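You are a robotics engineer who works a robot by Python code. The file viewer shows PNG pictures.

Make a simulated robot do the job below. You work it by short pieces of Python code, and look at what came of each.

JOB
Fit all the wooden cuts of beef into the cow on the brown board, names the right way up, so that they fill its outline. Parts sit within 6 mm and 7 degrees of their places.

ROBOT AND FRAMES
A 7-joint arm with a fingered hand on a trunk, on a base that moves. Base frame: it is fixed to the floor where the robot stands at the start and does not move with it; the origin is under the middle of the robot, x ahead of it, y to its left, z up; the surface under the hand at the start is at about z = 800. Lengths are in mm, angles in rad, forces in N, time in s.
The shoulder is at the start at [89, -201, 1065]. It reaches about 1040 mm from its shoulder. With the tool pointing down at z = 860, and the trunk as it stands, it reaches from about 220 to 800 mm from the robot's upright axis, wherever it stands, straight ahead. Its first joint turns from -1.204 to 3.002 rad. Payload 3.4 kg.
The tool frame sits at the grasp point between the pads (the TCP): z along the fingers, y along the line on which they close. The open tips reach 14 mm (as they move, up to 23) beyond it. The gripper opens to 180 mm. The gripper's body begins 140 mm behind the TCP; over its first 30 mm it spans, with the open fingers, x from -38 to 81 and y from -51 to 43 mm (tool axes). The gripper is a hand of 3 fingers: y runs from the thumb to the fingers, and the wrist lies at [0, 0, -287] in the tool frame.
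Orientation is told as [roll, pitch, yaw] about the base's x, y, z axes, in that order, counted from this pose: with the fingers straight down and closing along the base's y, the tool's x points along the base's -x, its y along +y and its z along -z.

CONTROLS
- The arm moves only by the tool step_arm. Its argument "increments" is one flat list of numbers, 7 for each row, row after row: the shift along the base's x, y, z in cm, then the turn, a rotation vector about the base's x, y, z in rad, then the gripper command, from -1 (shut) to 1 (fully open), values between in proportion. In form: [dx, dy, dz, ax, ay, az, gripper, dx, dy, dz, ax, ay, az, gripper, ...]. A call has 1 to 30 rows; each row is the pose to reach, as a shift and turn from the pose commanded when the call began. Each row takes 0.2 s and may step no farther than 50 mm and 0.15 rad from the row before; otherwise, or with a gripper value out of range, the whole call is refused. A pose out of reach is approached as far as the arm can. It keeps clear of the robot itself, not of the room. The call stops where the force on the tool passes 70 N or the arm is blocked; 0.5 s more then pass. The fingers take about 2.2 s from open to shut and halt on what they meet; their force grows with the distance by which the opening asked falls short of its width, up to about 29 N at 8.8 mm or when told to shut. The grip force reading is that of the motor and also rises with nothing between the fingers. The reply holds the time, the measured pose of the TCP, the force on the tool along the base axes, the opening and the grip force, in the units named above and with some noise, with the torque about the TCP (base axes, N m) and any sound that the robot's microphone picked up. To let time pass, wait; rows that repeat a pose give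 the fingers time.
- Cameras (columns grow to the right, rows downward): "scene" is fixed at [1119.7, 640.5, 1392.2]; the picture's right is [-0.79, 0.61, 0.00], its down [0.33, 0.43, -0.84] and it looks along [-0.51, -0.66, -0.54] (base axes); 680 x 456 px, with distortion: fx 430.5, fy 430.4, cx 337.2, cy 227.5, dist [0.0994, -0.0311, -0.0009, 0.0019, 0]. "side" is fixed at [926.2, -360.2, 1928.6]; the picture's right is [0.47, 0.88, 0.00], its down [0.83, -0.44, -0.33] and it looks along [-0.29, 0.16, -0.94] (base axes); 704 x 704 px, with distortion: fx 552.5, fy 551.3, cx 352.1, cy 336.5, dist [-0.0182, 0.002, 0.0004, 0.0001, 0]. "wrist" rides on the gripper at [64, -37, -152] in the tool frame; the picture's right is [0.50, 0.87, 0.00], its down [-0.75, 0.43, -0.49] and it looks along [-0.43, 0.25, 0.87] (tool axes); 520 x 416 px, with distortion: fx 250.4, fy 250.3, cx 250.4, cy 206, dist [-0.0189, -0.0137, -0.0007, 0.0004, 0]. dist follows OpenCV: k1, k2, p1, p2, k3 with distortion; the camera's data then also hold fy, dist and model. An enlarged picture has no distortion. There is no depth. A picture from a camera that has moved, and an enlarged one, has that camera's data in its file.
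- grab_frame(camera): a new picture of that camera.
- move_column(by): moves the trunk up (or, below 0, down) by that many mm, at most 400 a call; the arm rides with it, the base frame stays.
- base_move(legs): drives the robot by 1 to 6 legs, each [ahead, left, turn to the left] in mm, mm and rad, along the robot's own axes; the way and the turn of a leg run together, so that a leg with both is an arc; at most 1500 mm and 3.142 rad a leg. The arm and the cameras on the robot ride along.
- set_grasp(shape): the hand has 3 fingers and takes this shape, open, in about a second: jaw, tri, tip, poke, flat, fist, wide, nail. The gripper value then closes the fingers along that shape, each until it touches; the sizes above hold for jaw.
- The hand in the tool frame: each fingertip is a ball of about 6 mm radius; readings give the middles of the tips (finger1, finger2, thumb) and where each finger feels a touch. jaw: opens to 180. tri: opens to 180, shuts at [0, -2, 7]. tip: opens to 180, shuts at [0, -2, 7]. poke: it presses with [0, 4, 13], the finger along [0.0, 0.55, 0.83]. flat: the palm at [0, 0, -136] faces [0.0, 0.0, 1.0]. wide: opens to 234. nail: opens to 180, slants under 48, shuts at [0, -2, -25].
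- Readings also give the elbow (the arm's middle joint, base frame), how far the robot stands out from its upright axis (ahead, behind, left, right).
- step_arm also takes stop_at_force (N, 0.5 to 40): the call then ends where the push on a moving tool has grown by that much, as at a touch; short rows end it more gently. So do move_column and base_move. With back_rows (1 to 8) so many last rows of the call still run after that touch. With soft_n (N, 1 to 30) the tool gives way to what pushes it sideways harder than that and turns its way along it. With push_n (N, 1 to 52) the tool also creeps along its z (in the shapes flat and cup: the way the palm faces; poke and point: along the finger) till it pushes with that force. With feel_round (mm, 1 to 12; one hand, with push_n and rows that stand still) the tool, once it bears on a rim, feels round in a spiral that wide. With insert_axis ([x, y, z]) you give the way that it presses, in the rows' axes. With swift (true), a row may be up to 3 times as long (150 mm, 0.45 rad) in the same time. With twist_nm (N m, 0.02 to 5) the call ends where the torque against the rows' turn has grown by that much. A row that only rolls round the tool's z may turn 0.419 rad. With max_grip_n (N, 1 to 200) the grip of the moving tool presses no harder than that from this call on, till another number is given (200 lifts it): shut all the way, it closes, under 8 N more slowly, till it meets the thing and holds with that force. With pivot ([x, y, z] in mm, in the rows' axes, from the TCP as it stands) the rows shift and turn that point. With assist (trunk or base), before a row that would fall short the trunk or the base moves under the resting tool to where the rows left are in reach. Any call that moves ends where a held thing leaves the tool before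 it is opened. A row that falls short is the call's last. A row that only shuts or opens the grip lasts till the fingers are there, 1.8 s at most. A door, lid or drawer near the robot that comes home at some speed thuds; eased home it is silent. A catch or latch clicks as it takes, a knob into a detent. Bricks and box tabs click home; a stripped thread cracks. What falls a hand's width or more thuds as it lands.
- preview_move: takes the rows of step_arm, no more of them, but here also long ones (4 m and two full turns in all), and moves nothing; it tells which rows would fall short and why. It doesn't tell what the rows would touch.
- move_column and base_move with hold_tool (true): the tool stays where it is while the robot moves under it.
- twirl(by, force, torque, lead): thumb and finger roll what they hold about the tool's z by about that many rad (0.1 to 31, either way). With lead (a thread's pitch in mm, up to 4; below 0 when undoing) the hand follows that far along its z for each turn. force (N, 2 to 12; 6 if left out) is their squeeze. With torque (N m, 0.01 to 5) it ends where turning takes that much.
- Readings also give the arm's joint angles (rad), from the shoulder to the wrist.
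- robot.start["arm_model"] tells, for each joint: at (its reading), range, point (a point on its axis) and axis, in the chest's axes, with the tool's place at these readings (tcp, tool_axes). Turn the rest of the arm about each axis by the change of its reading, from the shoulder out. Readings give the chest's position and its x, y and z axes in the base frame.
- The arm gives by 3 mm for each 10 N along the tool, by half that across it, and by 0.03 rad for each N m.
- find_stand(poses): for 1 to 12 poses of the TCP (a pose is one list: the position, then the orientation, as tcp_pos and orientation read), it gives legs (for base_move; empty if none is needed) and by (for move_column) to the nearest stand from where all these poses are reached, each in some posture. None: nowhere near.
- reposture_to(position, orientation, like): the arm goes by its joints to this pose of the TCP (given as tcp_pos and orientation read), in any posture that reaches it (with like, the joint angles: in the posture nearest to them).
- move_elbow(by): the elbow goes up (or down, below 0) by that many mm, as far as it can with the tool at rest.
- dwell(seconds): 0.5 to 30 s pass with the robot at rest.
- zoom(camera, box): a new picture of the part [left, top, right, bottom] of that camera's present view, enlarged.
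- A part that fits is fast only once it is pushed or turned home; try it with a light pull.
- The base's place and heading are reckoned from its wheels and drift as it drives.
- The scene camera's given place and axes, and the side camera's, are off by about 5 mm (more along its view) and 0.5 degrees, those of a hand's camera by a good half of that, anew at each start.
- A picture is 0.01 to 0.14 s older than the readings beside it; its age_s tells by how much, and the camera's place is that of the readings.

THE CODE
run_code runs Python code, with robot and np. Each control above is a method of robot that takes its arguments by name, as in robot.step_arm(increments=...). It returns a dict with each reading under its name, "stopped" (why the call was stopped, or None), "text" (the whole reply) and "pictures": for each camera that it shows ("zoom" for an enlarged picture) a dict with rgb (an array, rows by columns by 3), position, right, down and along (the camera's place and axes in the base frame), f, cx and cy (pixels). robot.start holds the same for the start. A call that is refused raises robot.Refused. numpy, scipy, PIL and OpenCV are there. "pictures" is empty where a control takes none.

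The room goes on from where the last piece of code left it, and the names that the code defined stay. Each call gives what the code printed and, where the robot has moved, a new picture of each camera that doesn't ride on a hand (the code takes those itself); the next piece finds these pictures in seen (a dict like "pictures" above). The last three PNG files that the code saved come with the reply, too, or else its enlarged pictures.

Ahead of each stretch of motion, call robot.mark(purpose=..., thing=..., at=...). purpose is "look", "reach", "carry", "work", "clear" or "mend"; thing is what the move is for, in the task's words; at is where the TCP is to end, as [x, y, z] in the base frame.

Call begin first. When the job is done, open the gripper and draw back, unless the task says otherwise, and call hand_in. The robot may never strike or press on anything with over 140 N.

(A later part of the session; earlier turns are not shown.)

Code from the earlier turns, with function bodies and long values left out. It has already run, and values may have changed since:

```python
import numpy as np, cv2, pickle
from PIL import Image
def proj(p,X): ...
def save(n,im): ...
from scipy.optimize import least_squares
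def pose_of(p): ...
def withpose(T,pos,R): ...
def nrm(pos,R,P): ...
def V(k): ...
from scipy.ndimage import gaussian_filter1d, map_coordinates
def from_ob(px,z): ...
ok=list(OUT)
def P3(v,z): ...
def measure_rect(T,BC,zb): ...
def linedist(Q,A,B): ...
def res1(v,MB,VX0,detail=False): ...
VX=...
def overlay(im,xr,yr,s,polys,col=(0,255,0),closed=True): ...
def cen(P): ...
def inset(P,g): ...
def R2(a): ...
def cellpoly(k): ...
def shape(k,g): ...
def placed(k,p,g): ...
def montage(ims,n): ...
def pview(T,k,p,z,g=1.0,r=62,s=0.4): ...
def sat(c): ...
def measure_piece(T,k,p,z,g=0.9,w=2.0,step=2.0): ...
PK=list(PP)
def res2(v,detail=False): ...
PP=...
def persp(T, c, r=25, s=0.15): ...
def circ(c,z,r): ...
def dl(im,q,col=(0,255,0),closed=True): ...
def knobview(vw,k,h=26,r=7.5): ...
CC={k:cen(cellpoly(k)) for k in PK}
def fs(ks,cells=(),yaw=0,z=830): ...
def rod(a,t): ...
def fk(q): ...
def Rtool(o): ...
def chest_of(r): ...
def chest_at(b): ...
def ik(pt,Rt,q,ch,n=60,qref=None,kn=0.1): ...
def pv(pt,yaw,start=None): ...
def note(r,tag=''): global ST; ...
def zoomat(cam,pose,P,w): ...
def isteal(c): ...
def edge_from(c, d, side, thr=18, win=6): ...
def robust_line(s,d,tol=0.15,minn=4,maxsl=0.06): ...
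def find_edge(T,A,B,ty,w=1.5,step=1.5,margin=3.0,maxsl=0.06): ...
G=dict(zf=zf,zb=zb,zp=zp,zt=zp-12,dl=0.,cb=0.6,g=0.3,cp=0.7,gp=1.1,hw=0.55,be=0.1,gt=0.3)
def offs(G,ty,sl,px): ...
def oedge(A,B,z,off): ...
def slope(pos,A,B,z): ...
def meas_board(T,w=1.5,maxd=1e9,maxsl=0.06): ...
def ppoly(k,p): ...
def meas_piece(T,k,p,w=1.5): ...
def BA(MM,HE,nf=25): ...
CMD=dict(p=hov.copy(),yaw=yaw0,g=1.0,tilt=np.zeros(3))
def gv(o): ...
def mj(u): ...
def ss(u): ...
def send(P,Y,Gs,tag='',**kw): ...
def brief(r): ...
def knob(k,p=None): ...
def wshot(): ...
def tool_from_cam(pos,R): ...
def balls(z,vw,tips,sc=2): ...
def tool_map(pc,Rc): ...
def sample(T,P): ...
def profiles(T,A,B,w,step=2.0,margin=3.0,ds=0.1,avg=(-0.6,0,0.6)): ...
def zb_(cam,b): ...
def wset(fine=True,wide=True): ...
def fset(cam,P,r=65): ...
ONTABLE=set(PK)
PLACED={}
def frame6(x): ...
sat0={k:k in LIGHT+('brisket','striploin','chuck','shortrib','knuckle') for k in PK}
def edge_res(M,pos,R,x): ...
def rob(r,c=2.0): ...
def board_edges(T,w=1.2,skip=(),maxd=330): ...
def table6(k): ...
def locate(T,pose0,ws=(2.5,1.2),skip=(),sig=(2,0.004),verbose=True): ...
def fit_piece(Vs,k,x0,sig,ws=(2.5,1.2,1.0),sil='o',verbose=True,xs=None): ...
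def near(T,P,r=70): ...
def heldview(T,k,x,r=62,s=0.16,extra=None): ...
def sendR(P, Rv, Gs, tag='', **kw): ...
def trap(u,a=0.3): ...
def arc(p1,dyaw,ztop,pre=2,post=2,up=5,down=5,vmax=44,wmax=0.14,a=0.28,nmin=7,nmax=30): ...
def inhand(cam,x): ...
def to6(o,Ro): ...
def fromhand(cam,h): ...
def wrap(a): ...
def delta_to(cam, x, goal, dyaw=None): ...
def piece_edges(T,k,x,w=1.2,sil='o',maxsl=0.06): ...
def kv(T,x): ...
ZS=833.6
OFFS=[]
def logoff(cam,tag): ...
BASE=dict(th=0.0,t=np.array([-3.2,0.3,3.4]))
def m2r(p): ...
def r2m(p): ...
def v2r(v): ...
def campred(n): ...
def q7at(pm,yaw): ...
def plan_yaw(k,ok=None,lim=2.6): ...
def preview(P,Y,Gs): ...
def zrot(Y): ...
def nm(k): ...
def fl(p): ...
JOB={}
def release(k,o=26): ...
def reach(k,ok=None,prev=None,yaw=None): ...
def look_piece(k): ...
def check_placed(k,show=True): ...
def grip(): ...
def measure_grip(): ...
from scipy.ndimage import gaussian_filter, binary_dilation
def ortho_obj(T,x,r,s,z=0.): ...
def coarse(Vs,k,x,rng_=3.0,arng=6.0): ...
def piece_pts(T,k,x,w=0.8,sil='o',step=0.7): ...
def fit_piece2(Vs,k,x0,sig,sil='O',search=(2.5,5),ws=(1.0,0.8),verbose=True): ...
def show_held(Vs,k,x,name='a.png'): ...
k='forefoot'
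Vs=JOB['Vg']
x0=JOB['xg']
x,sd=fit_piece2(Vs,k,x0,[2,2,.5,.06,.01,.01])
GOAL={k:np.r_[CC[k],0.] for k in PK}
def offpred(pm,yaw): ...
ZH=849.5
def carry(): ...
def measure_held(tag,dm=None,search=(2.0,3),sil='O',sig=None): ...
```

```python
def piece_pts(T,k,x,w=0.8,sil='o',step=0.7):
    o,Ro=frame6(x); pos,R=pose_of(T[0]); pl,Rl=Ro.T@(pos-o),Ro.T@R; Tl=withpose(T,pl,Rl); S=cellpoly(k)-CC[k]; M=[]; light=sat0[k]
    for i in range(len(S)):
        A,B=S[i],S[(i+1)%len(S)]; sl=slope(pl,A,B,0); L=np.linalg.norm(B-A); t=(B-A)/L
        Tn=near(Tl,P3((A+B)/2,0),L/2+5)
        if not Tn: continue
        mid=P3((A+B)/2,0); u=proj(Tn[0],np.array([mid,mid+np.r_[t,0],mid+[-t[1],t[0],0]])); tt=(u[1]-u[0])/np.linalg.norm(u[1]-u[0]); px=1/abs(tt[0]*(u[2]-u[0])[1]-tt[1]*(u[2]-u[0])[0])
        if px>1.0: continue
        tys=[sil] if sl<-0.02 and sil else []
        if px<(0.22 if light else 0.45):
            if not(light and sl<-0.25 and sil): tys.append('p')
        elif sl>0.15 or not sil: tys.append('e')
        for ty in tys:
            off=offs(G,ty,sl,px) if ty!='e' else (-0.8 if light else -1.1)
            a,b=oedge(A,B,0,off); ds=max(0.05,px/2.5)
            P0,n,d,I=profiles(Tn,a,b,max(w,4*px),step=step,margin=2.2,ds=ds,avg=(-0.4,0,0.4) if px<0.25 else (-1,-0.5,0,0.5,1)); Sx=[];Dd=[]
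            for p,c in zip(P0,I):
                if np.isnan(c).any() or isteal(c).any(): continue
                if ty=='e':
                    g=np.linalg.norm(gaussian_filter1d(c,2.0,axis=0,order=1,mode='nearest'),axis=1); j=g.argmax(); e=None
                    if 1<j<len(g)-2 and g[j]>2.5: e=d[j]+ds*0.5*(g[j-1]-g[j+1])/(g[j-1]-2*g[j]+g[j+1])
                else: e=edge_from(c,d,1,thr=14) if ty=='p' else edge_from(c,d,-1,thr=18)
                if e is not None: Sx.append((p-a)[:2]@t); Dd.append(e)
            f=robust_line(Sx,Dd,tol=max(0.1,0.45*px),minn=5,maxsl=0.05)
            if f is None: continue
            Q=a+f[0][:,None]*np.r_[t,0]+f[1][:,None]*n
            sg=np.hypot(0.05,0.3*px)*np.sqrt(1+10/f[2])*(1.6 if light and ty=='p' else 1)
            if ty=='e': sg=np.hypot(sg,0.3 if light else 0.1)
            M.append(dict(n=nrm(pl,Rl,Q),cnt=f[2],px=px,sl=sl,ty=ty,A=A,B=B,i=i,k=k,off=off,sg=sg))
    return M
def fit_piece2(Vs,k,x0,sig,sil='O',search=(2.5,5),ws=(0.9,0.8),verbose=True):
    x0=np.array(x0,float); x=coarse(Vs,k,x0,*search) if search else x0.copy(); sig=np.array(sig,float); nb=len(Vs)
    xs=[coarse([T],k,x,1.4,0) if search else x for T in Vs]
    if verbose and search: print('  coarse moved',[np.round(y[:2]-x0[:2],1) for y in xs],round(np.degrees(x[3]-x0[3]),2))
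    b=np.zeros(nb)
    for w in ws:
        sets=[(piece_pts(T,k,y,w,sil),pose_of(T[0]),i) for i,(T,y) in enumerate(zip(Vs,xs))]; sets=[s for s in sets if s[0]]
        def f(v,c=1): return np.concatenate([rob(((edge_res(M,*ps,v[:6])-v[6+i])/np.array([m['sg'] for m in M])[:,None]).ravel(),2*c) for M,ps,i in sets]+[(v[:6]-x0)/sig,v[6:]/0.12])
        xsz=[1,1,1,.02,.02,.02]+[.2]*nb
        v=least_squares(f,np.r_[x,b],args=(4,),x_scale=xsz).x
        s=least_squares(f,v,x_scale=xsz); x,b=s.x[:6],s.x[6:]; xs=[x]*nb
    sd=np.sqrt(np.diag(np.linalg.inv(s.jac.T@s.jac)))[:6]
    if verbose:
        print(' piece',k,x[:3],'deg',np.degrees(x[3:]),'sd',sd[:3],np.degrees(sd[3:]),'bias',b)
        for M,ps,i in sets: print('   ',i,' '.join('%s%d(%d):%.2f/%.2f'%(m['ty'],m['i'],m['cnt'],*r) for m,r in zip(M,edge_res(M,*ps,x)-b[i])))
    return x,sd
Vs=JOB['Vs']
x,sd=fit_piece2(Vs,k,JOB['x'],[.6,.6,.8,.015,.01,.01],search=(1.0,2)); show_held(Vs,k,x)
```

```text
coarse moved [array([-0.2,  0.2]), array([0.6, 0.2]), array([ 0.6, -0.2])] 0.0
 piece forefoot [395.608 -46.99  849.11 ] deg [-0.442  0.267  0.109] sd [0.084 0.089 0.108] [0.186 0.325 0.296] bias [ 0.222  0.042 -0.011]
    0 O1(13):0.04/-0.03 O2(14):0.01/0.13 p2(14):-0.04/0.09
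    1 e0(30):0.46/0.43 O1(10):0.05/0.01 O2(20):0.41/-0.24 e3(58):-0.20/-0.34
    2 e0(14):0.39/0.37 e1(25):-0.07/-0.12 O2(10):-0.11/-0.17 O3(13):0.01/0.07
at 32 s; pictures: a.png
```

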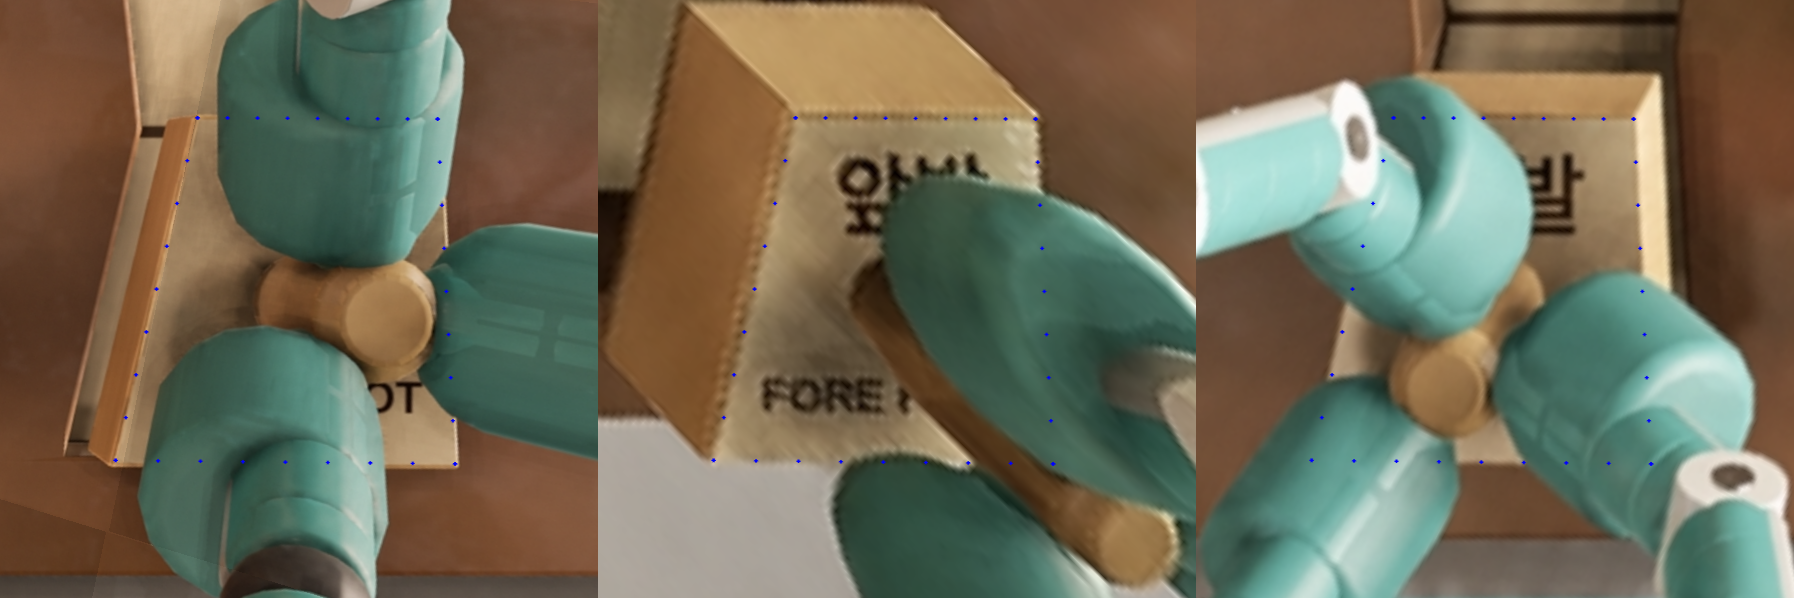

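```python
JOB.update(x=x,H=inhand(JOB['cam'],x))
def align(zt,off=(0,0)):
    k=JOB['k']; g=GOAL[k]; d,dy=delta_to(JOB['cam'],JOB['x'],np.r_[g[:2]+off,zt,g[2]]); dr=v2r(d); p0=CMD['p'].copy()
    ul=[0.45,0.9,1]; uz=[0.3,0.7,1]
    r=sendR([p0+dr*[a,a,b] for a,b in zip(ul,uz)],zrot([dy*a for a in ul]),[-1]*3,'align '+k); brief(r); print('  asked',d,round(np.degrees(dy),2))
    measure_held('mouth',d,search=(1.2,1.5))
align(844.4)
```

```text
t 32.9 stop None tcp [398.4, -47.4, 861.8] [-0.001, -0.003, -2.301] F [-0.1, 1.0, 0.2] T [-0.04, 0.02, -0.03] open 20.6 gf 14.8 q [1.868, 0.607, -1.4, 2.142, -1.412, 1.721, -0.862] | cmd [397.497 -46.691 861.685] 3.9828
  asked [-1.813  0.724 -4.71 ] 0.44
 locate: edges 28 board 28 med 0.079 in 0.91 corr [-0.322 -0.119  0.29   0.001  0.004 -0.007]
  mouth forefoot tool-cmd [-1.252 -1.393  3.506] [-1.082  2.251  1.018]
  expected [394.064 -46.241 844.038] [0.026 0.307 0.103]
  coarse moved [array([ 0.2, -0.2]), array([ 0.4, -0.6]), array([0.2, 0.2])] 0.0
 piece forefoot [394.101 -46.23  844.132] deg [-0.08   0.385  0.277] sd [0.076 0.065 0.102] [0.183 0.32  0.296] bias [0.193 0.051 0.012]
    0 O1(13):0.04/-0.02 O2(13):-0.00/0.15 p2(14):-0.03/0.13 p3(26):-0.02/-0.03
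    1 e0(24):0.37/0.36 O1(10):0.09/0.10 O2(18):-0.01/-0.05 e3(58):-0.04/-0.25
    2 e0(12):0.36/0.38 e1(25):-0.20/-0.21 O2(10):-0.09/-0.12 O3(13):0.04/0.11
  ERR [0.297 0.07 ] deg -0.08 top 844.13
at 33 s; pictures: scene, side, a.png
```

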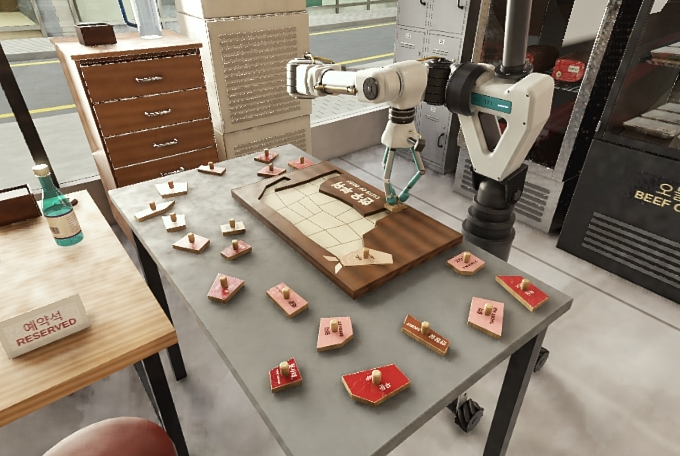

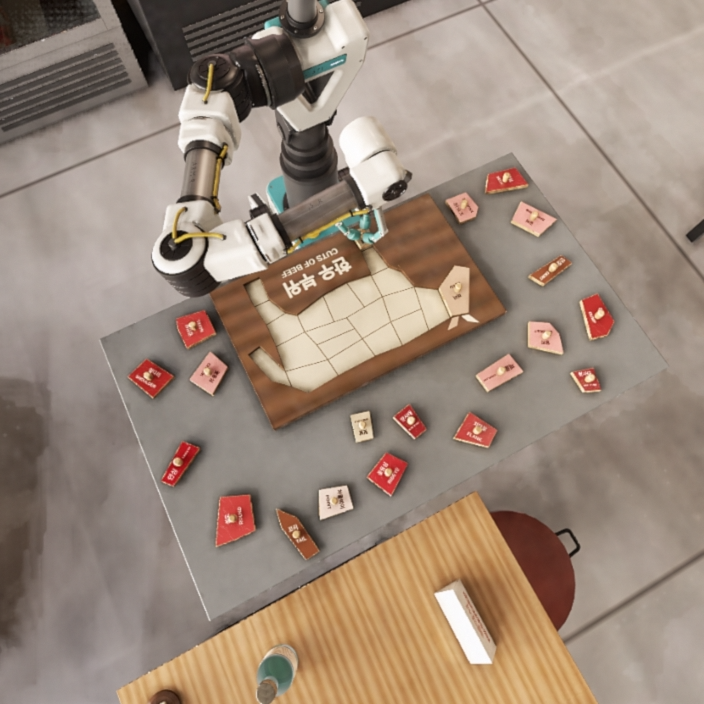

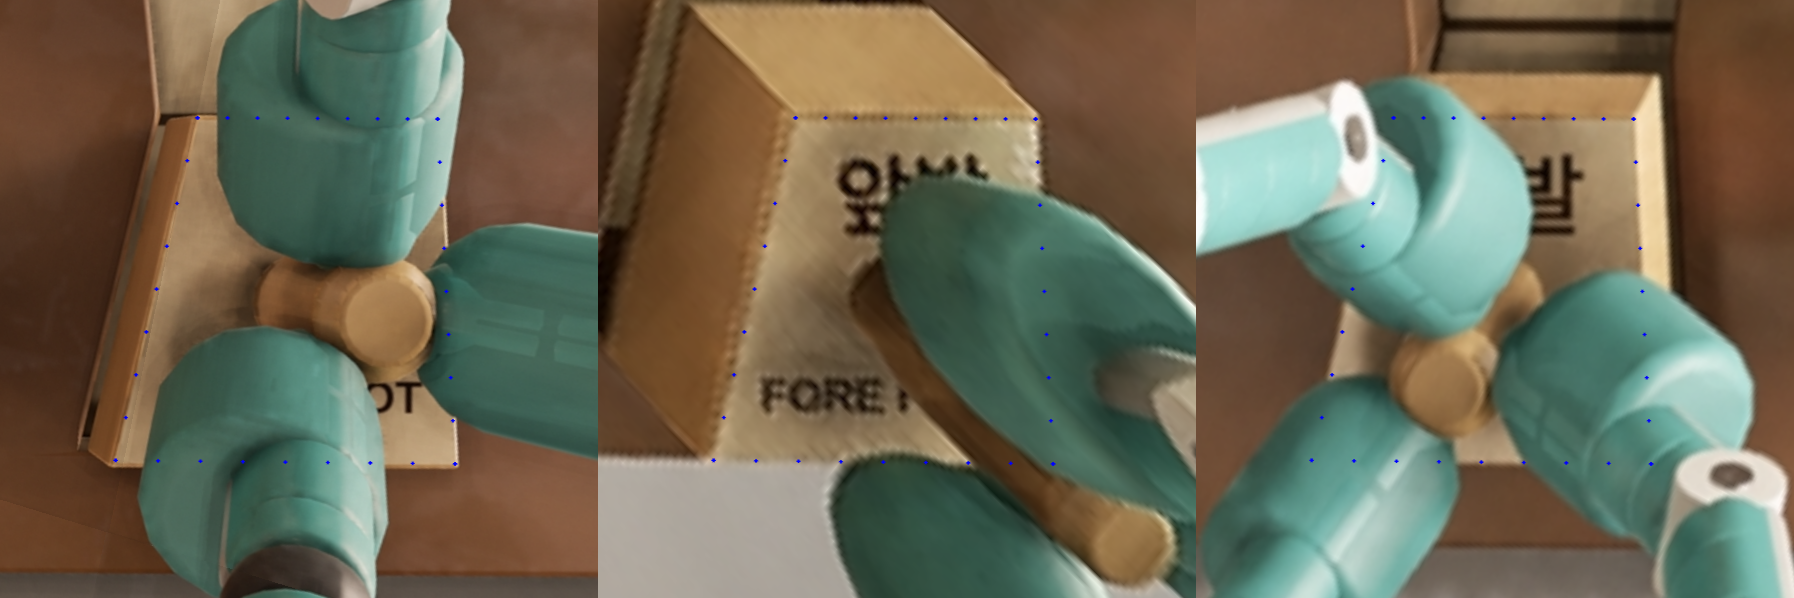

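```python
def insert(pack=(0,0),fix=True,extra=0.1):
    k=JOB['k']; g=GOAL[k]; x=JOB['x']; p0=CMD['p'].copy()
    d,dy=delta_to(JOB['cam'],x,np.r_[g[:2]+pack,ZS-extra,g[2]]); dr=v2r(d); n=max(4,int(np.ceil(abs(d[2])/2.0)))
    uz=trap(np.arange(1,n+1)/n,0.25); ul=ss((uz-0.25)/0.65)
    r=sendR([p0+dr*[a,a,b] for a,b in zip(ul,uz)],zrot([dy*a for a in ul]),[-1]*n,'insert '+k,stop_at_force=3.5); brief(r); print('  asked',d,round(np.degrees(dy),2))
    measure_held('seated',d,search=(1.6,2),sil=None)
    x=JOB['x']
    if r['stopped'] is None and abs(x[2]-ZS)<0.8: PLACED[k]=np.r_[x[:2],ZS,x[3],0,0]; print('  SEATED')
    else: print('  NOT SEATED?',r['text'])
insert(pack=(-0.3,0))
```

```text
t 34.3 stop None tcp [396.4, -48.0, 853.2] [-0.001, -0.003, -2.301] F [2.9, -0.6, 1.0] T [0.02, -0.01, 0.0] open 20.0 gf 15.6 q [1.852, 0.611, -1.408, 2.152, -1.431, 1.712, -0.859] | cmd [396.902 -46.758 851.053] 3.9842
  asked [ -0.595  -0.067 -10.632] 0.08
 locate: edges 27 board 27 med 0.082 in 0.93 corr [-0.707  1.135 -0.69   0.     0.    -0.   ]
  seated forefoot tool-cmd [-2.023 -1.822  4.638] [-0.674  2.093  0.012]
  expected [392.739 -46.718 834.631] [-0.058  0.409  0.268]
  coarse moved [array([ 0.6, -0.2]), array([2. , 0.8]), array([ 1.6, -0.6])] -1.5
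 piece forefoot [393.394 -46.859 834.433] deg [-0.643 -0.366 -1.27 ] sd [0.117 0.09  0.141] [0.269 0.372 0.343] bias [0.113 0.002 0.006]
    0 p1(11):0.06/0.02 p2(15):-0.19/0.22 p3(38):0.01/0.06
    1 e0(21):-0.23/-0.04 e1(10):0.25/0.20 e2(21):-0.28/-0.16 e3(45):0.44/-0.04
    2 e0(14):-0.66/-0.42 e1(26):1.09/1.10 e2(9):-0.27/-0.26 e3(13):0.27/0.30
  ERR [-0.194 -0.664] deg -0.64 top 834.43
  NOT SEATED? time_s: 34.3
tcp_pos: [396.4, -48.0, 853.2]
orientation: [-0.001, -0.003, -2.301]
contact_force: [2.9, -0.6, 1.0]
torque: [0.02, -0.01, 0.0]
opening: 20.0
grip_force: 15.6
shape: jaw
fingertips: [[8.3, 3.5, 4.7], [-8.1, 3.8, 4.7], [0.6, -13.6, 5.7]]
touch: [[4.4, 2.0, 5.0], [-5.5, 2.2, 5.2], [-0.2, -10.4, 5.7]]
joint angles: [1.852, 0.611, -1.408, 2.152, -1.431, 1.712, -0.859]
elbow: [421.5, -398.1, 1085.8]
joints allow a turn about the tool's z of: [3.84, -2.094]
trunk travel left (down, up): [-175.0, 367.0]
robot x, y, heading: [-4.4, -0.7, 0.007]
stands out: [518.0, 255.0, 238.0, 470.0]
chest position: [72.7, -2.6, 1069.7]
chest axes: [[0.9729, 0.0008, -0.2314], [0.0, 1.0, 0.0034], [0.2314, -0.0033, 0.9729]]
at 34 s; pictures: scene, side, a.png
```

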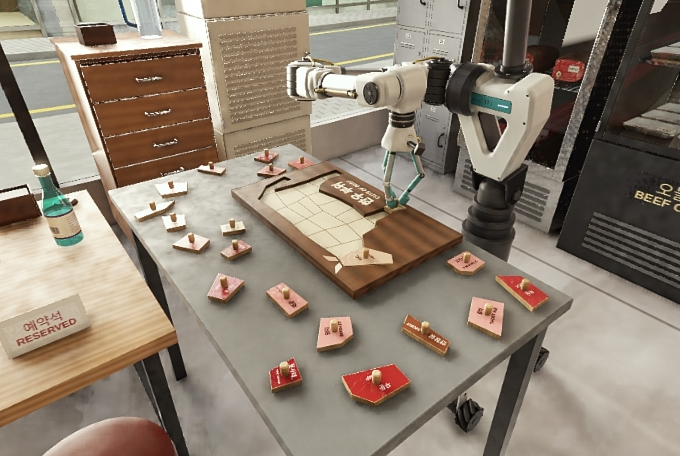

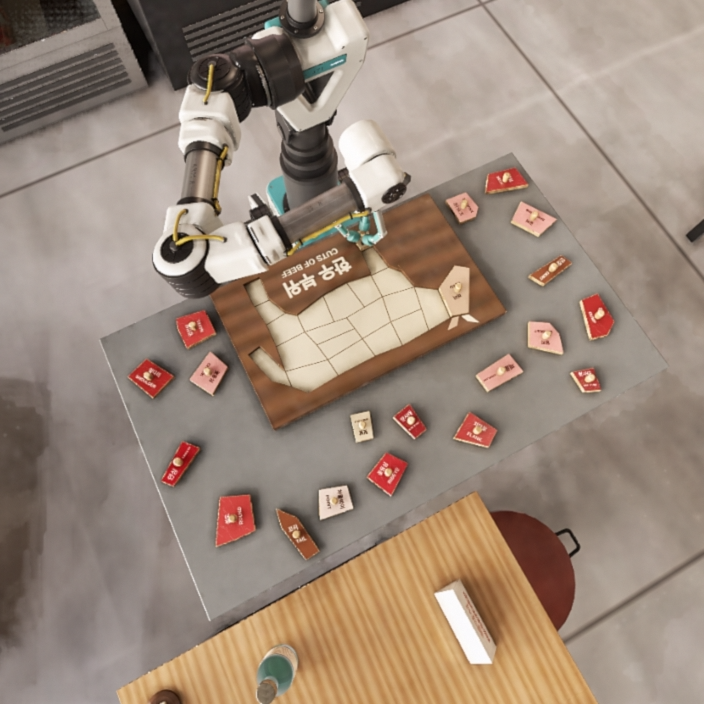

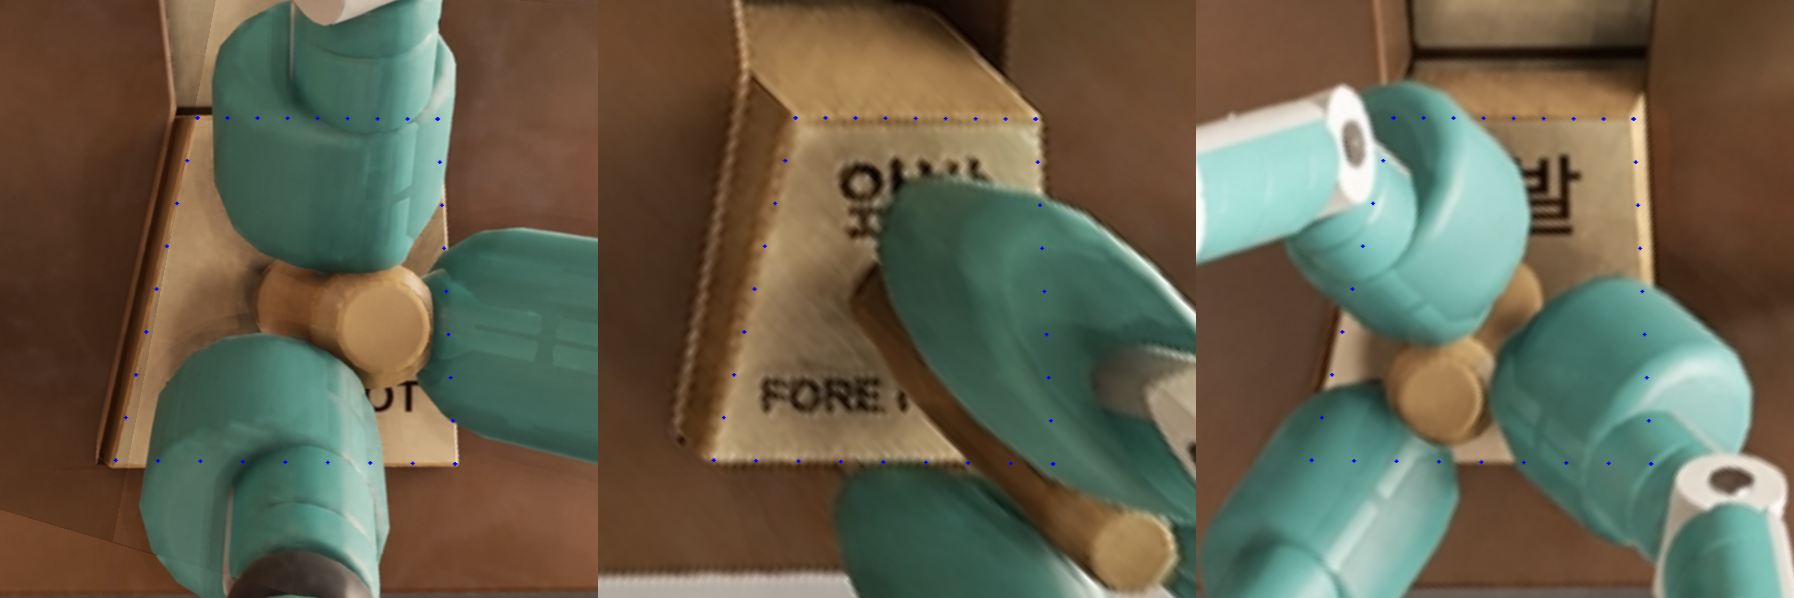

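```python
PLACED['forefoot']=np.r_[393.4,-46.7,ZS,np.radians(-0.4),0,0]
def check_placed(k,show=True):
    x0=PLACED[k].copy(); Vs=[fset('side',x0[:3],r=50),fset('scene',x0[:3],r=50)]
    try:
        x,sd=fit_piece2(Vs,k,x0,[1,1,.3,.03,.003,.003],sil=None,search=(1.0,1.5),verbose=False); print('  after release',k,'from its place:',x[:2]-CC[k],round(np.degrees(x[3]),2),'top',round(x[2],2),'sd',sd[:3])
        if sd[:2].max()<0.25: PLACED[k]=np.r_[x[:2],ZS,x[3],0,0]
    except Exception as e: print('no fit',e)
    if show: show_held(Vs,k,PLACED[k],'b.png')
def look_piece(k):
    T=wset(fine=False); n=pose_of(T[0]); cam,_=locate(T,campred(n),ws=(4,2,1.2),sig=(3,0.003)); logoff(cam,'pre '+k)
    x=coarse([withpose(T,*cam)],k,table6(k),3.0,1.0); print('  piece seen off by',x[:2]-PP[k][:2])
    tm,Rm=tool_map(*cam); d=np.r_[x[:2]-(tm+Rm@np.array([-0.2,-0.8,0]))[:2],G['zp']+21.3-tm[2]]; print('  centring shift',d)
    JOB.update(cam=cam,d=d,x=x); save('a.png',cv2.resize(wshot()['rgb'],None,fx=1.5,fy=1.5))
def measure_grip():
    k=JOB['k']; T=wset(); cam0=JOB['cam']; JOB['Tg']=T
    cam,_=locate(T,(cam0[0]+JOB['dg'],cam0[1]),skip=[k],ws=(2.5,1.8,1.2),sig=(1.5,0.003)); logoff(cam,'grip '+k)
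    x0=table6(k); x0[:2]=(tool_map(*cam)[0]+tool_map(*cam)[1]@np.array([-0.2,-1.2,0]))[:2]; x0[2]+=0.4
    Vs=[withpose(T,*cam),fset('scene',x0[:3],r=50),fset('side',x0[:3],r=50)]
    x,sd=fit_piece2(Vs,k,x0,[2,2,.5,.06,.012,.012],search=(3,6))
    JOB.update(camg=cam,xg=x,H=inhand(cam,x),Vg=Vs,sdg=sd); tm,Rm=tool_map(*cam); print('  piece in tool',Rm.T@(x[:3]-tm),'turned by',round(np.degrees(wrap(x[3]-PP[k][2])),2))
    show_held(Vs,k,x)
reach('neck',prev='forefoot')
```

```text
plan neck yaw 3.98 rot -1.51 q7 -0.89 0.11 q4 1.17 1.41 q2 -0.38 0.38 err 0.0 0.0
released 22.7 [0.2, 0.5, -0.1]
t 40.8 stop None tcp [409.7, 329.6, 834.7] [0.0, -0.002, -2.301] F [0.7, 0.5, -0.3] T [0.03, -0.04, 0.0] open 31.8 gf 0.0 q [1.929, -0.386, -1.539, 1.157, -1.461, 1.604, -0.866] | cmd [408.114 329.964 834.713] 3.9842
  after release forefoot from its place: [-0.046  0.286] 0.15 top 833.51 sd [0.166 0.144 0.135]
 locate: edges 11 board 2 med 0.058 in 1.0 corr [-1.242  1.793  1.804  0.001  0.001 -0.   ]
  pre neck tool-cmd [-0.391 -3.351  2.973] [-1.898 -0.342 -0.468]
  piece seen off by [-0.411 -0.176]
  centring shift [-2.49   3.091  0.227]
at 41 s; pictures: scene, side, b.png, a.png
```

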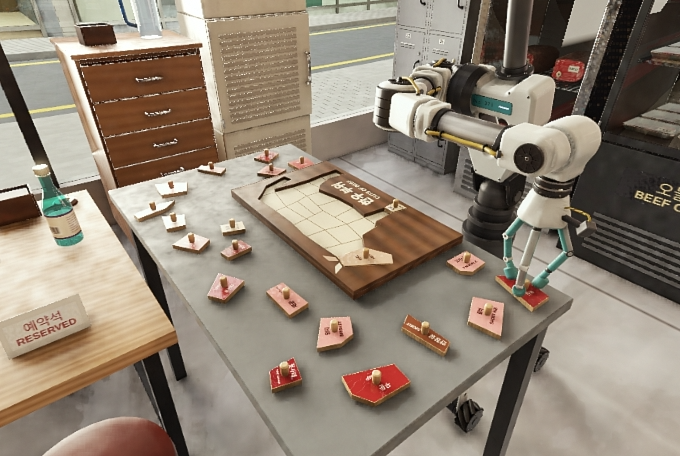

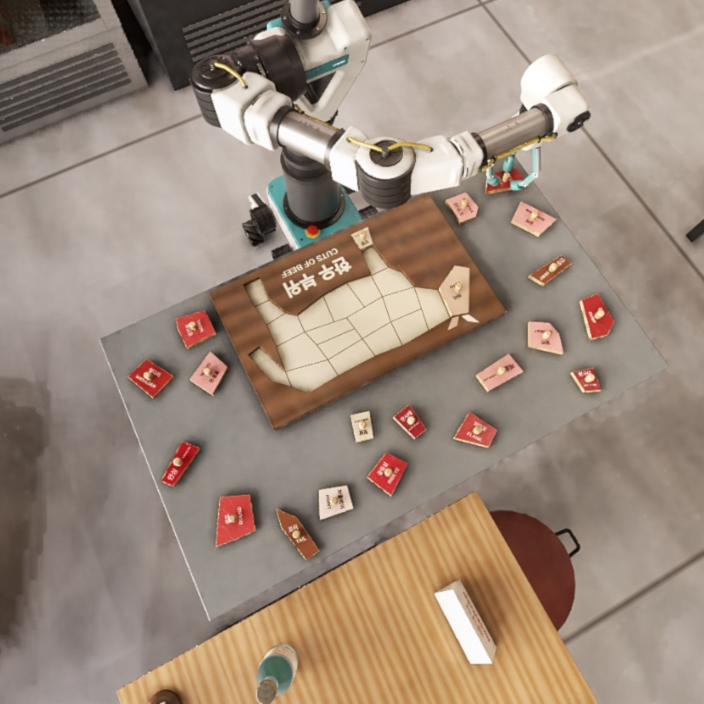

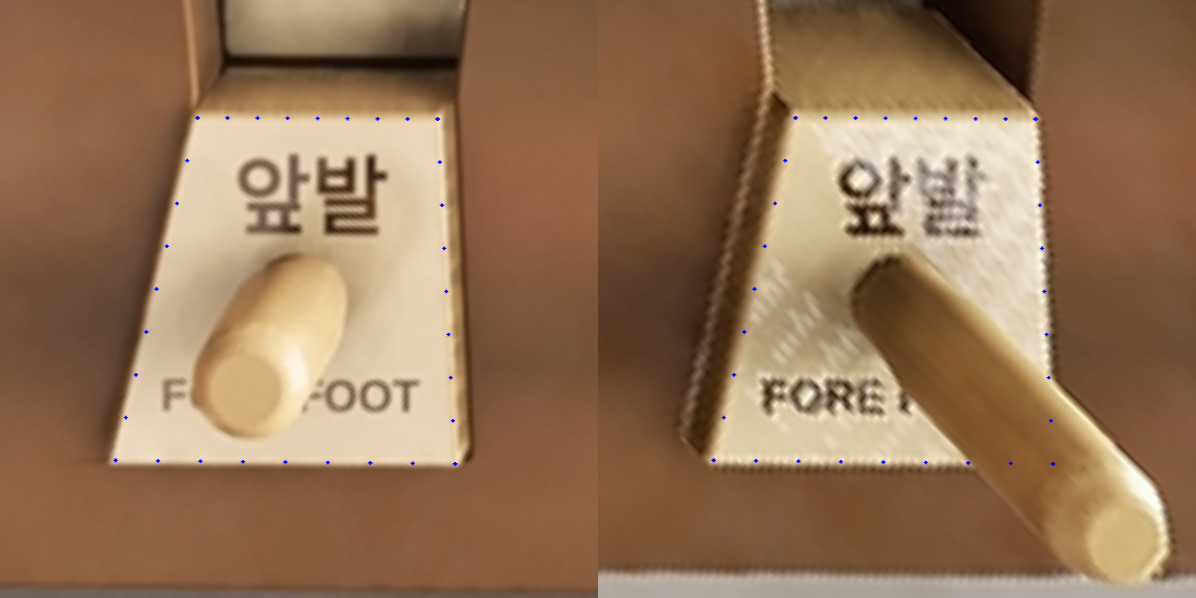

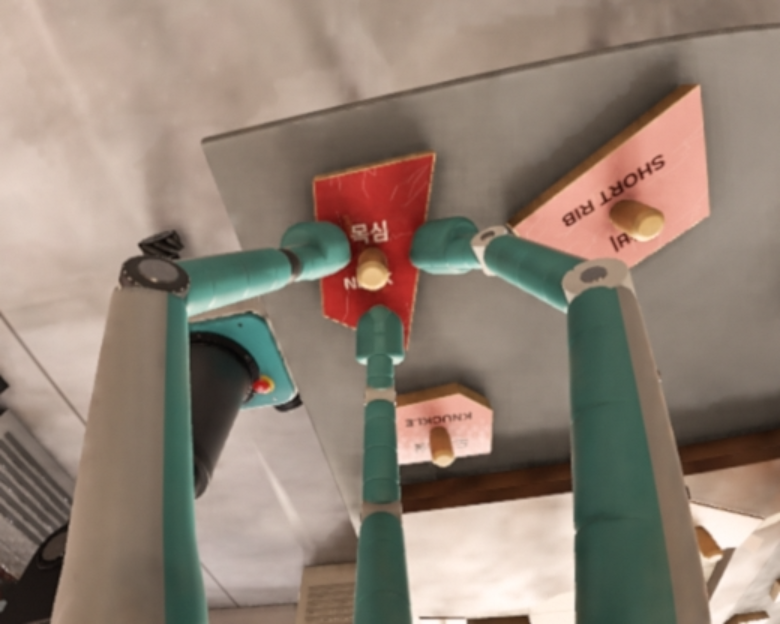

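```python
def offpred(pm,yaw):
    # local fit of (tool in map - turned command) from the earlier sightings
    Rz=rod([0,0,1],BASE['th']); O=[o for o in OFFS[BASE.get('i0',0):] if not o[0].startswith('seated')]
    f=lambda p,y:np.array([1,(p[0]-550)/300,(p[1]+100)/300,np.cos(y),np.sin(y)])
    A=np.array([f(o[3],o[2]+BASE['th']) for o in O]); B=np.array([o[3]-Rz@o[1] for o in O]); w=np.array([1/(0.5+np.linalg.norm(o[3][:2]-pm[:2])/300) for o in O])
    m=np.average(B,0,w**2); co=np.linalg.lstsq(np.vstack([A*w[:,None],np.diag([0.01,.6,.6,.7,.7])]),np.vstack([(B-m)*w[:,None],np.zeros((5,3))]),rcond=None)[0]
    return m+f(pm,yaw+BASE['th'])@co
grip()
save('c.png',np.array(Image.open('a.png')))
if max(JOB['sdg'][:2])<0.4 and ST['grip_force']>10:
    GOAL['neck'][:2]+=[0,0.2]
    carry()
```

```text
t 42.7 stop None tcp [404.5, 331.2, 835.0] [0.0, -0.002, -2.301] F [0.1, -0.2, 0.2] T [-0.05, -0.02, -0.01] open 14.8 gf 14.3 q [1.93, -0.393, -1.538, 1.157, -1.461, 1.606, -0.859] | cmd [405.624 333.055 834.713] 3.9842
  touch [[5.1, 3.6, 6.4], [-5.2, 2.3, 6.5], [1.0, -7.7, 6.7]]
 locate: edges 6 board 3 med 0.036 in 1.0 corr [-0.603  1.094 -0.063 -0.001 -0.001  0.001]
  grip neck tool-cmd [-1.447 -4.284  3.667] [-3.087  0.736 -2.07 ]
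  coarse moved [array([-1.1, -1.1]), array([-2.1, -1.5]), array([-1. , -0.5])] 1.0
 piece neck [402.013 328.646 817.55 ] deg [87.294  0.698  0.666] sd [0.031 0.037 0.058] [0.046 0.083 0.161] bias [ 0.051  0.009 -0.011]
    0 p0(72):0.03/0.01 O1(104):0.07/0.01 p1(80):-0.01/-0.08 O2(34):0.02/0.00 p2(33):-0.14/-0.13 O3(53):0.06/0.10 p3(52):-0.06/0.00
    1 p0(74):-0.14/-0.07 e1(146):-0.00/-0.10 O2(39):0.29/0.27 O3(35):0.11/0.12
    2 O0(51):-0.11/0.03 p0(47):-0.10/-0.09 p1(95):0.39/0.29 p2(69):-0.08/-0.01 O3(28):-0.04/0.07
  piece in tool [-1.48  -1.561 20.832] turned by 0.66
t 48.3 stop None tcp [608.2, 10.4, 867.6] [0.001, 0.003, 2.463] F [0.1, 0.1, -0.4] T [-0.02, 0.01, -0.01] open 14.2 gf 15.1 q [1.958, 0.368, -1.569, 1.407, -1.445, 1.653, 0.15] | cmd [608.064   9.241 866.179] 2.4606
 locate: edges 29 board 24 med 0.053 in 0.76 corr [-1.972 -0.124  0.441 -0.     0.002 -0.   ]
  hover neck tool-cmd [-2.122 -0.626  3.629] [-3.753 -1.781  2.428]
  expected [605.808  10.68  848.968] [ 0.261  0.453 -0.943]
  coarse moved [array([0.4, 0.6]), array([0.8, 0.8]), array([0.4, 0.4])] 0.0
 piece neck [606.285  11.081 848.854] deg [ 0.181 -0.223  0.004] sd [0.046 0.027 0.076] [0.046 0.159 0.088] bias [ 0.041 -0.05   0.021]
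    0 p0(70):-0.01/-0.04 O1(94):0.05/0.02 p1(84):-0.02/-0.10 O2(33):0.07/-0.09 p2(27):-0.04/0.16 O3(42):0.01/0.05 p3(47):-0.05/0.05
    1 e0(74):0.18/0.08 O1(57):-0.00/0.12 O2(61):-0.20/-0.02 p2(61):-0.01/-0.08 e3(95):-0.04/0.08
    2 p0(72):0.02/-0.01 p1(70):0.06/-0.00 O2(16):0.10/-0.04 O3(44):-0.26/0.16 p3(46):0.04/-0.12
  ERR [1.007 0.714] deg 0.18 top 848.85
at 48 s; pictures: scene, side, c.png, a.png
```

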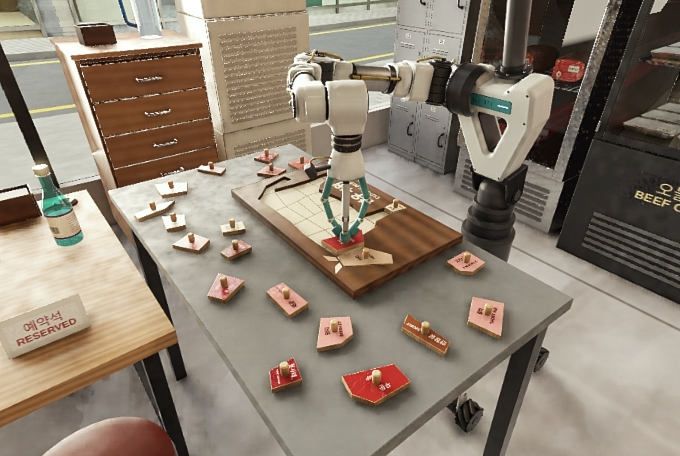

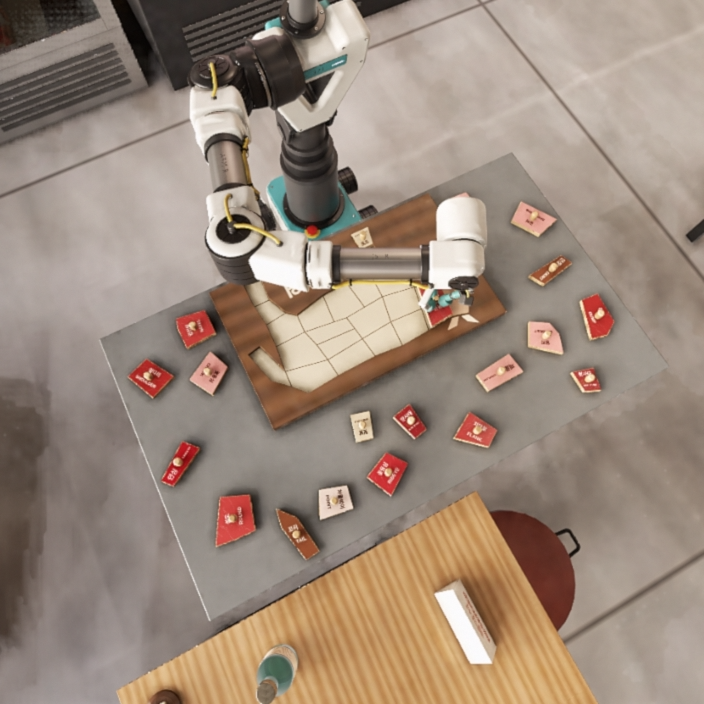

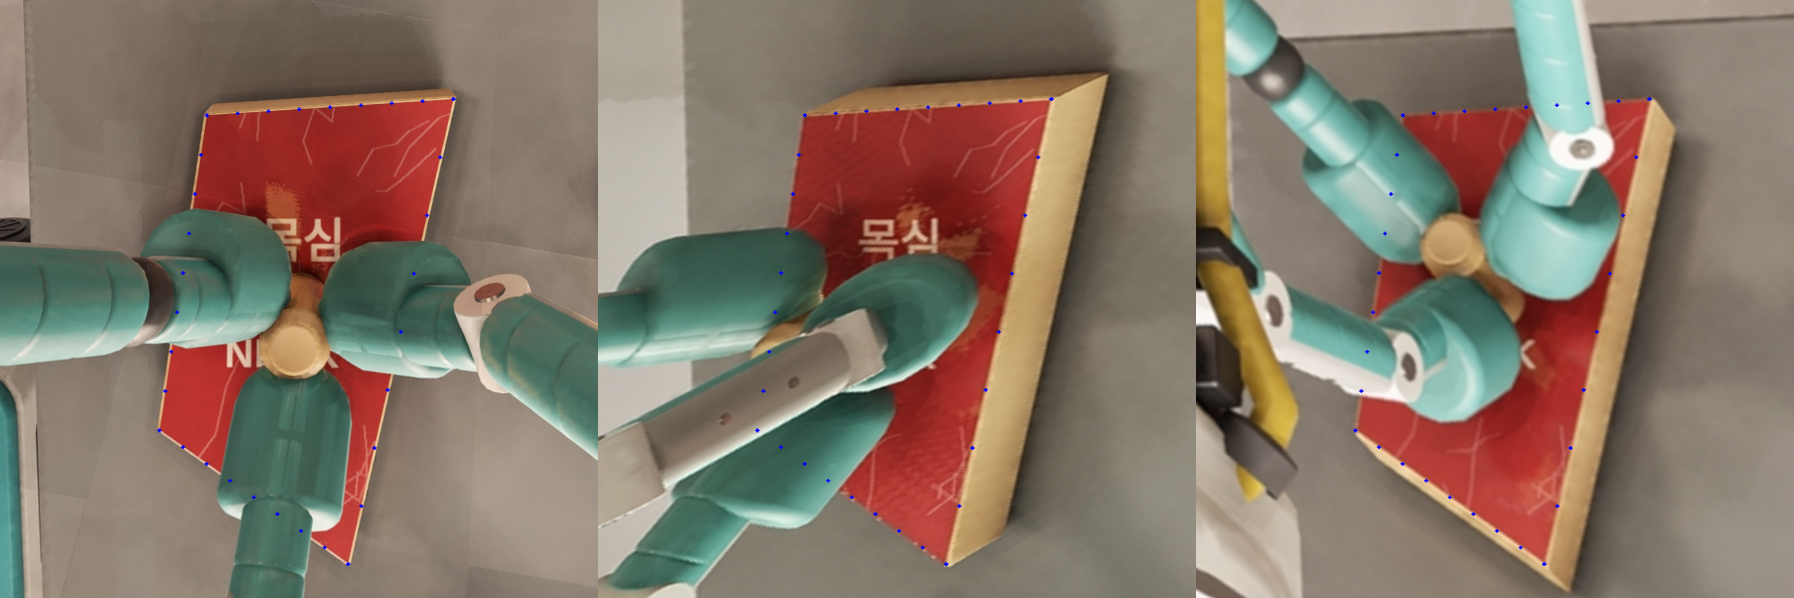

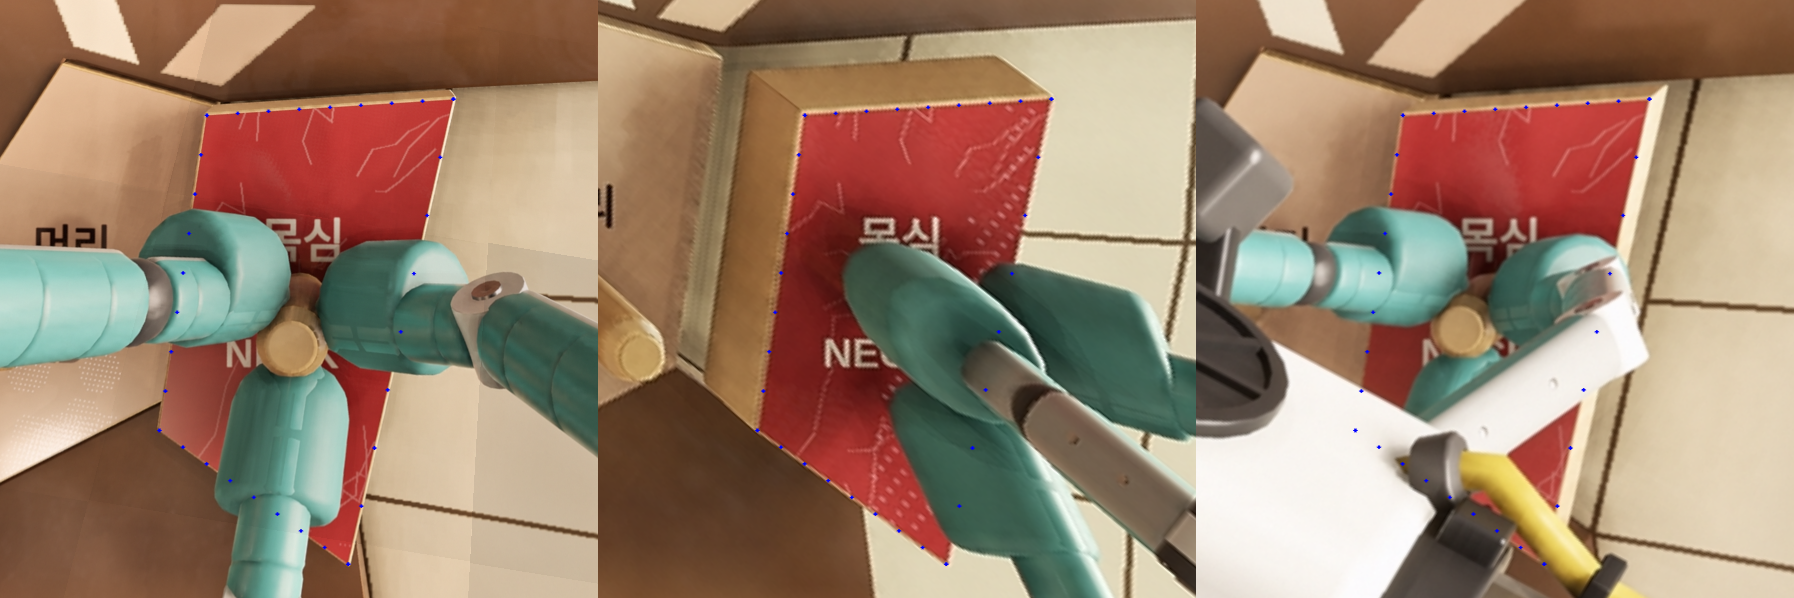

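```python
def sdist(Q,P):
    # signed distance of points Q to polygon P (+ outside)
    A=P; B=np.roll(P,-1,0); E=B-A; W=Q[:,None]-A[None]; t=np.clip((W*E).sum(2)/(E*E).sum(1),0,1); d=np.linalg.norm(W-t[...,None]*E,axis=2).min(1)
    c=((A[:,1]>Q[:,1,None])!=(B[:,1]>Q[:,1,None]))&(Q[:,0,None]<E[:,0]*(Q[:,1,None]-A[:,1])/np.where(E[:,1]==0,1e-9,E[:,1])+A[:,0])
    return np.where(c.sum(1)%2==1,-d,d)
def body(k,p): return (inset(cellpoly(k),0.6)-CC[k])@R2(p[2]).T+p[:2]
def gaps(k,p):
    S=body(k,p); O=np.array([VX[v] for v in ok]); out={'wall':min((-sdist(S,O)).min(),sdist(O,S).min())}
    for j,x in PLACED.items():
        if j==k or np.linalg.norm(x[:2]-p[:2])>125: continue
        N=body(j,np.r_[x[:2],x[3]]); g=min(sdist(S,N).min(),sdist(N,S).min())
        if g<6: out[j]=g
    return out
def entry(k,cap=1.3):
    g=GOAL[k]; best=None
    from scipy.optimize import minimize
    def c(v):
        gs=np.array(list(gaps(k,g+[v[0],v[1],v[2]/50]).values())); return -min(gs.min(),cap)+0.06*(v[0]**2+v[1]**2)+0.1*v[2]**2
    for s in ([0,0,0],[1,1,0],[-1,-1,0],[1,-1,0],[-1,1,0]):
        r=minimize(c,s,method='Nelder-Mead',options=dict(xatol=0.02,fatol=0.003,initial_simplex=np.array(s)+np.vstack([np.zeros(3),0.6*np.eye(3)])))
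        if best is None or r.fun<best.fun: best=r
    e=g+[best.x[0],best.x[1],best.x[2]/50]
    print('  entry offset',best.x[:2],round(np.degrees(best.x[2]/50),2),{a:round(float(b),2) for a,b in gaps(k,e).items()},'| at goal',{a:round(float(b),2) for a,b in gaps(k,g).items()})
    return e
def nowgaps():
    x=JOB['x']; p=np.r_[(x[:3]+frame6(x)[1]@[0,0,-11])[:2],x[3]]; gs=gaps(JOB['k'],p); print('  gaps now',{a:round(float(b),2) for a,b in gs.items()}); return min(gs.values())
def align():
    k=JOB['k']; e=entry(k); JOB['e']=e; zt=844.4 if len(gaps(k,e))==1 else 846.3
    d,dy=delta_to(JOB['cam'],JOB['x'],np.r_[e[:2],zt,e[2]]); dr=v2r(d); p0=CMD['p'].copy()
    ul=[0.45,0.9,1]; uz=[0.3,0.7,1]
    r=sendR([p0+dr*[a,a,b] for a,b in zip(ul,uz)],zrot([dy*a for a in ul]),[-1]*3,'align '+k); brief(r); print('  asked',d,round(np.degrees(dy),2))
    measure_held('mouth',d,search=(1.2,1.5)); return nowgaps()
def insert(extra=0.3):
    k=JOB['k']; g=GOAL[k]; x=JOB['x']; p0=CMD['p'].copy(); e=JOB['e']
    d,dy=delta_to(JOB['cam'],x,np.r_[g[:2],ZS-extra,g[2]]); dr=v2r(d); n=max(4,int(np.ceil(abs(d[2])/1.9)))
    uz=trap(np.arange(1,n+1)/n,0.3); ul=ss((uz-0.3)/0.6)
    r=sendR([p0+dr*[a,a,b] for a,b in zip(ul,uz)],zrot([dy*a for a in ul]),[-1]*n,'insert '+k,stop_at_force=4); brief(r); print('  asked',d,round(np.degrees(dy),2))
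    measure_held('seated',d,search=(1.8,2),sil=None)
    x=JOB['x']; nowgaps(); JOB['ok']=r['stopped'] is None and abs(x[2]-ZS)<1.3 and max(abs(x[4:]))<0.04
    if JOB['ok']: PLACED[k]=np.r_[x[:2],ZS,x[3],0,0]; print('  SEATED')
    else: print('  NOT SEATED?',r['text'])
if align()>0.3: insert()
```

```text
entry offset [-0.582 -2.235] -0.0 {'wall': 1.3, 'head': 3.78} | at goal {'wall': 0.48, 'head': 1.48}
t 49.5 stop None tcp [604.9, 5.6, 864.2] [-0.001, 0.005, 2.454] F [-0.4, -0.3, -1.2] T [-0.01, 0.01, -0.02] open 14.2 gf 15.3 q [1.955, 0.38, -1.569, 1.422, -1.447, 1.651, 0.162] | cmd [606.467   6.293 863.625] 2.4574
  asked [-1.597 -2.948 -2.554] -0.18
 locate: edges 29 board 24 med 0.043 in 0.86 corr [ 1.064  0.607  0.096 -0.    -0.004  0.006]
  mouth neck tool-cmd [-2.82  -0.974  3.866] [-2.936 -1.601 -1.216]
  expected [604.004   7.8   846.539] [-0.211 -0.176  0.014]
  coarse moved [array([-0.2,  0.2]), array([ 0., -0.]), array([-0. , -0.4])] 0.0
 piece neck [604.031   7.818 846.518] deg [-0.253 -0.202  0.072] sd [0.048 0.029 0.077] [0.047 0.162 0.096] bias [ 0.041 -0.067  0.074]
    0 p0(71):-0.05/-0.06 O1(99):0.06/0.07 p1(83):-0.02/-0.05 O2(33):0.03/-0.09 p2(27):-0.07/0.15 O3(12):0.11/0.10 p3(47):-0.08/0.06
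    1 e0(74):0.18/0.11 O1(55):0.00/0.11 O2(62):-0.26/-0.02 p2(62):-0.05/-0.09 e3(95):0.00/0.09
    2 p0(72):-0.00/0.01 p1(65):-0.02/0.03 O3(11):0.55/0.68 p3(45):-0.00/-0.13
  ERR [-1.257 -2.546] deg -0.25 top 846.52
  gaps now {'wall': 0.76, 'head': 4.36}
t 51.4 stop None tcp [607.6, 7.7, 850.0] [0.0, -0.002, 2.462] F [-0.9, -0.1, 0.3] T [0.06, -0.02, -0.04] open 13.7 gf 15.3 q [1.937, 0.375, -1.576, 1.419, -1.459, 1.634, 0.154] | cmd [607.735   8.837 850.407] 2.4618
  asked [  1.268   2.544 -13.218] 0.25
 locate: edges 29 board 24 med 0.045 in 0.81 corr [-0.053 -0.115 -0.919 -0.002  0.002 -0.006]
  seated neck tool-cmd [-2.586 -1.242  4.748] [-1.319  0.114  1.01 ]
  expected [605.48   10.131 834.185] [ 0.128 -0.11   0.17 ]
  coarse moved [array([-0.2,  0.4]), array([0.2, 0.8]), array([ 0.6, -0.2])] 0.0
 piece neck [605.549  10.353 834.136] deg [0.131 0.409 0.315] sd [0.051 0.035 0.081] [0.058 0.196 0.124] bias [-0.024 -0.048  0.014]
    0 p0(71):-0.04/-0.05 p1(84):0.03/-0.02 p2(27):0.00/-0.02 p3(50):0.01/0.13
    1 e0(62):1.19/1.18 e1(57):-0.01/0.01 p2(42):-0.11/-0.03 e3(57):-0.11/-0.06
    2 p0(72):0.04/0.03 p1(73):0.02/-0.00 p3(41):-0.04/-0.03
  ERR [0.227 0.074] deg 0.13 top 834.14
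  gaps now {'wall': 0.29, 'head': 1.28}
  SEATED
at 51 s; pictures: scene, side, a.png
```

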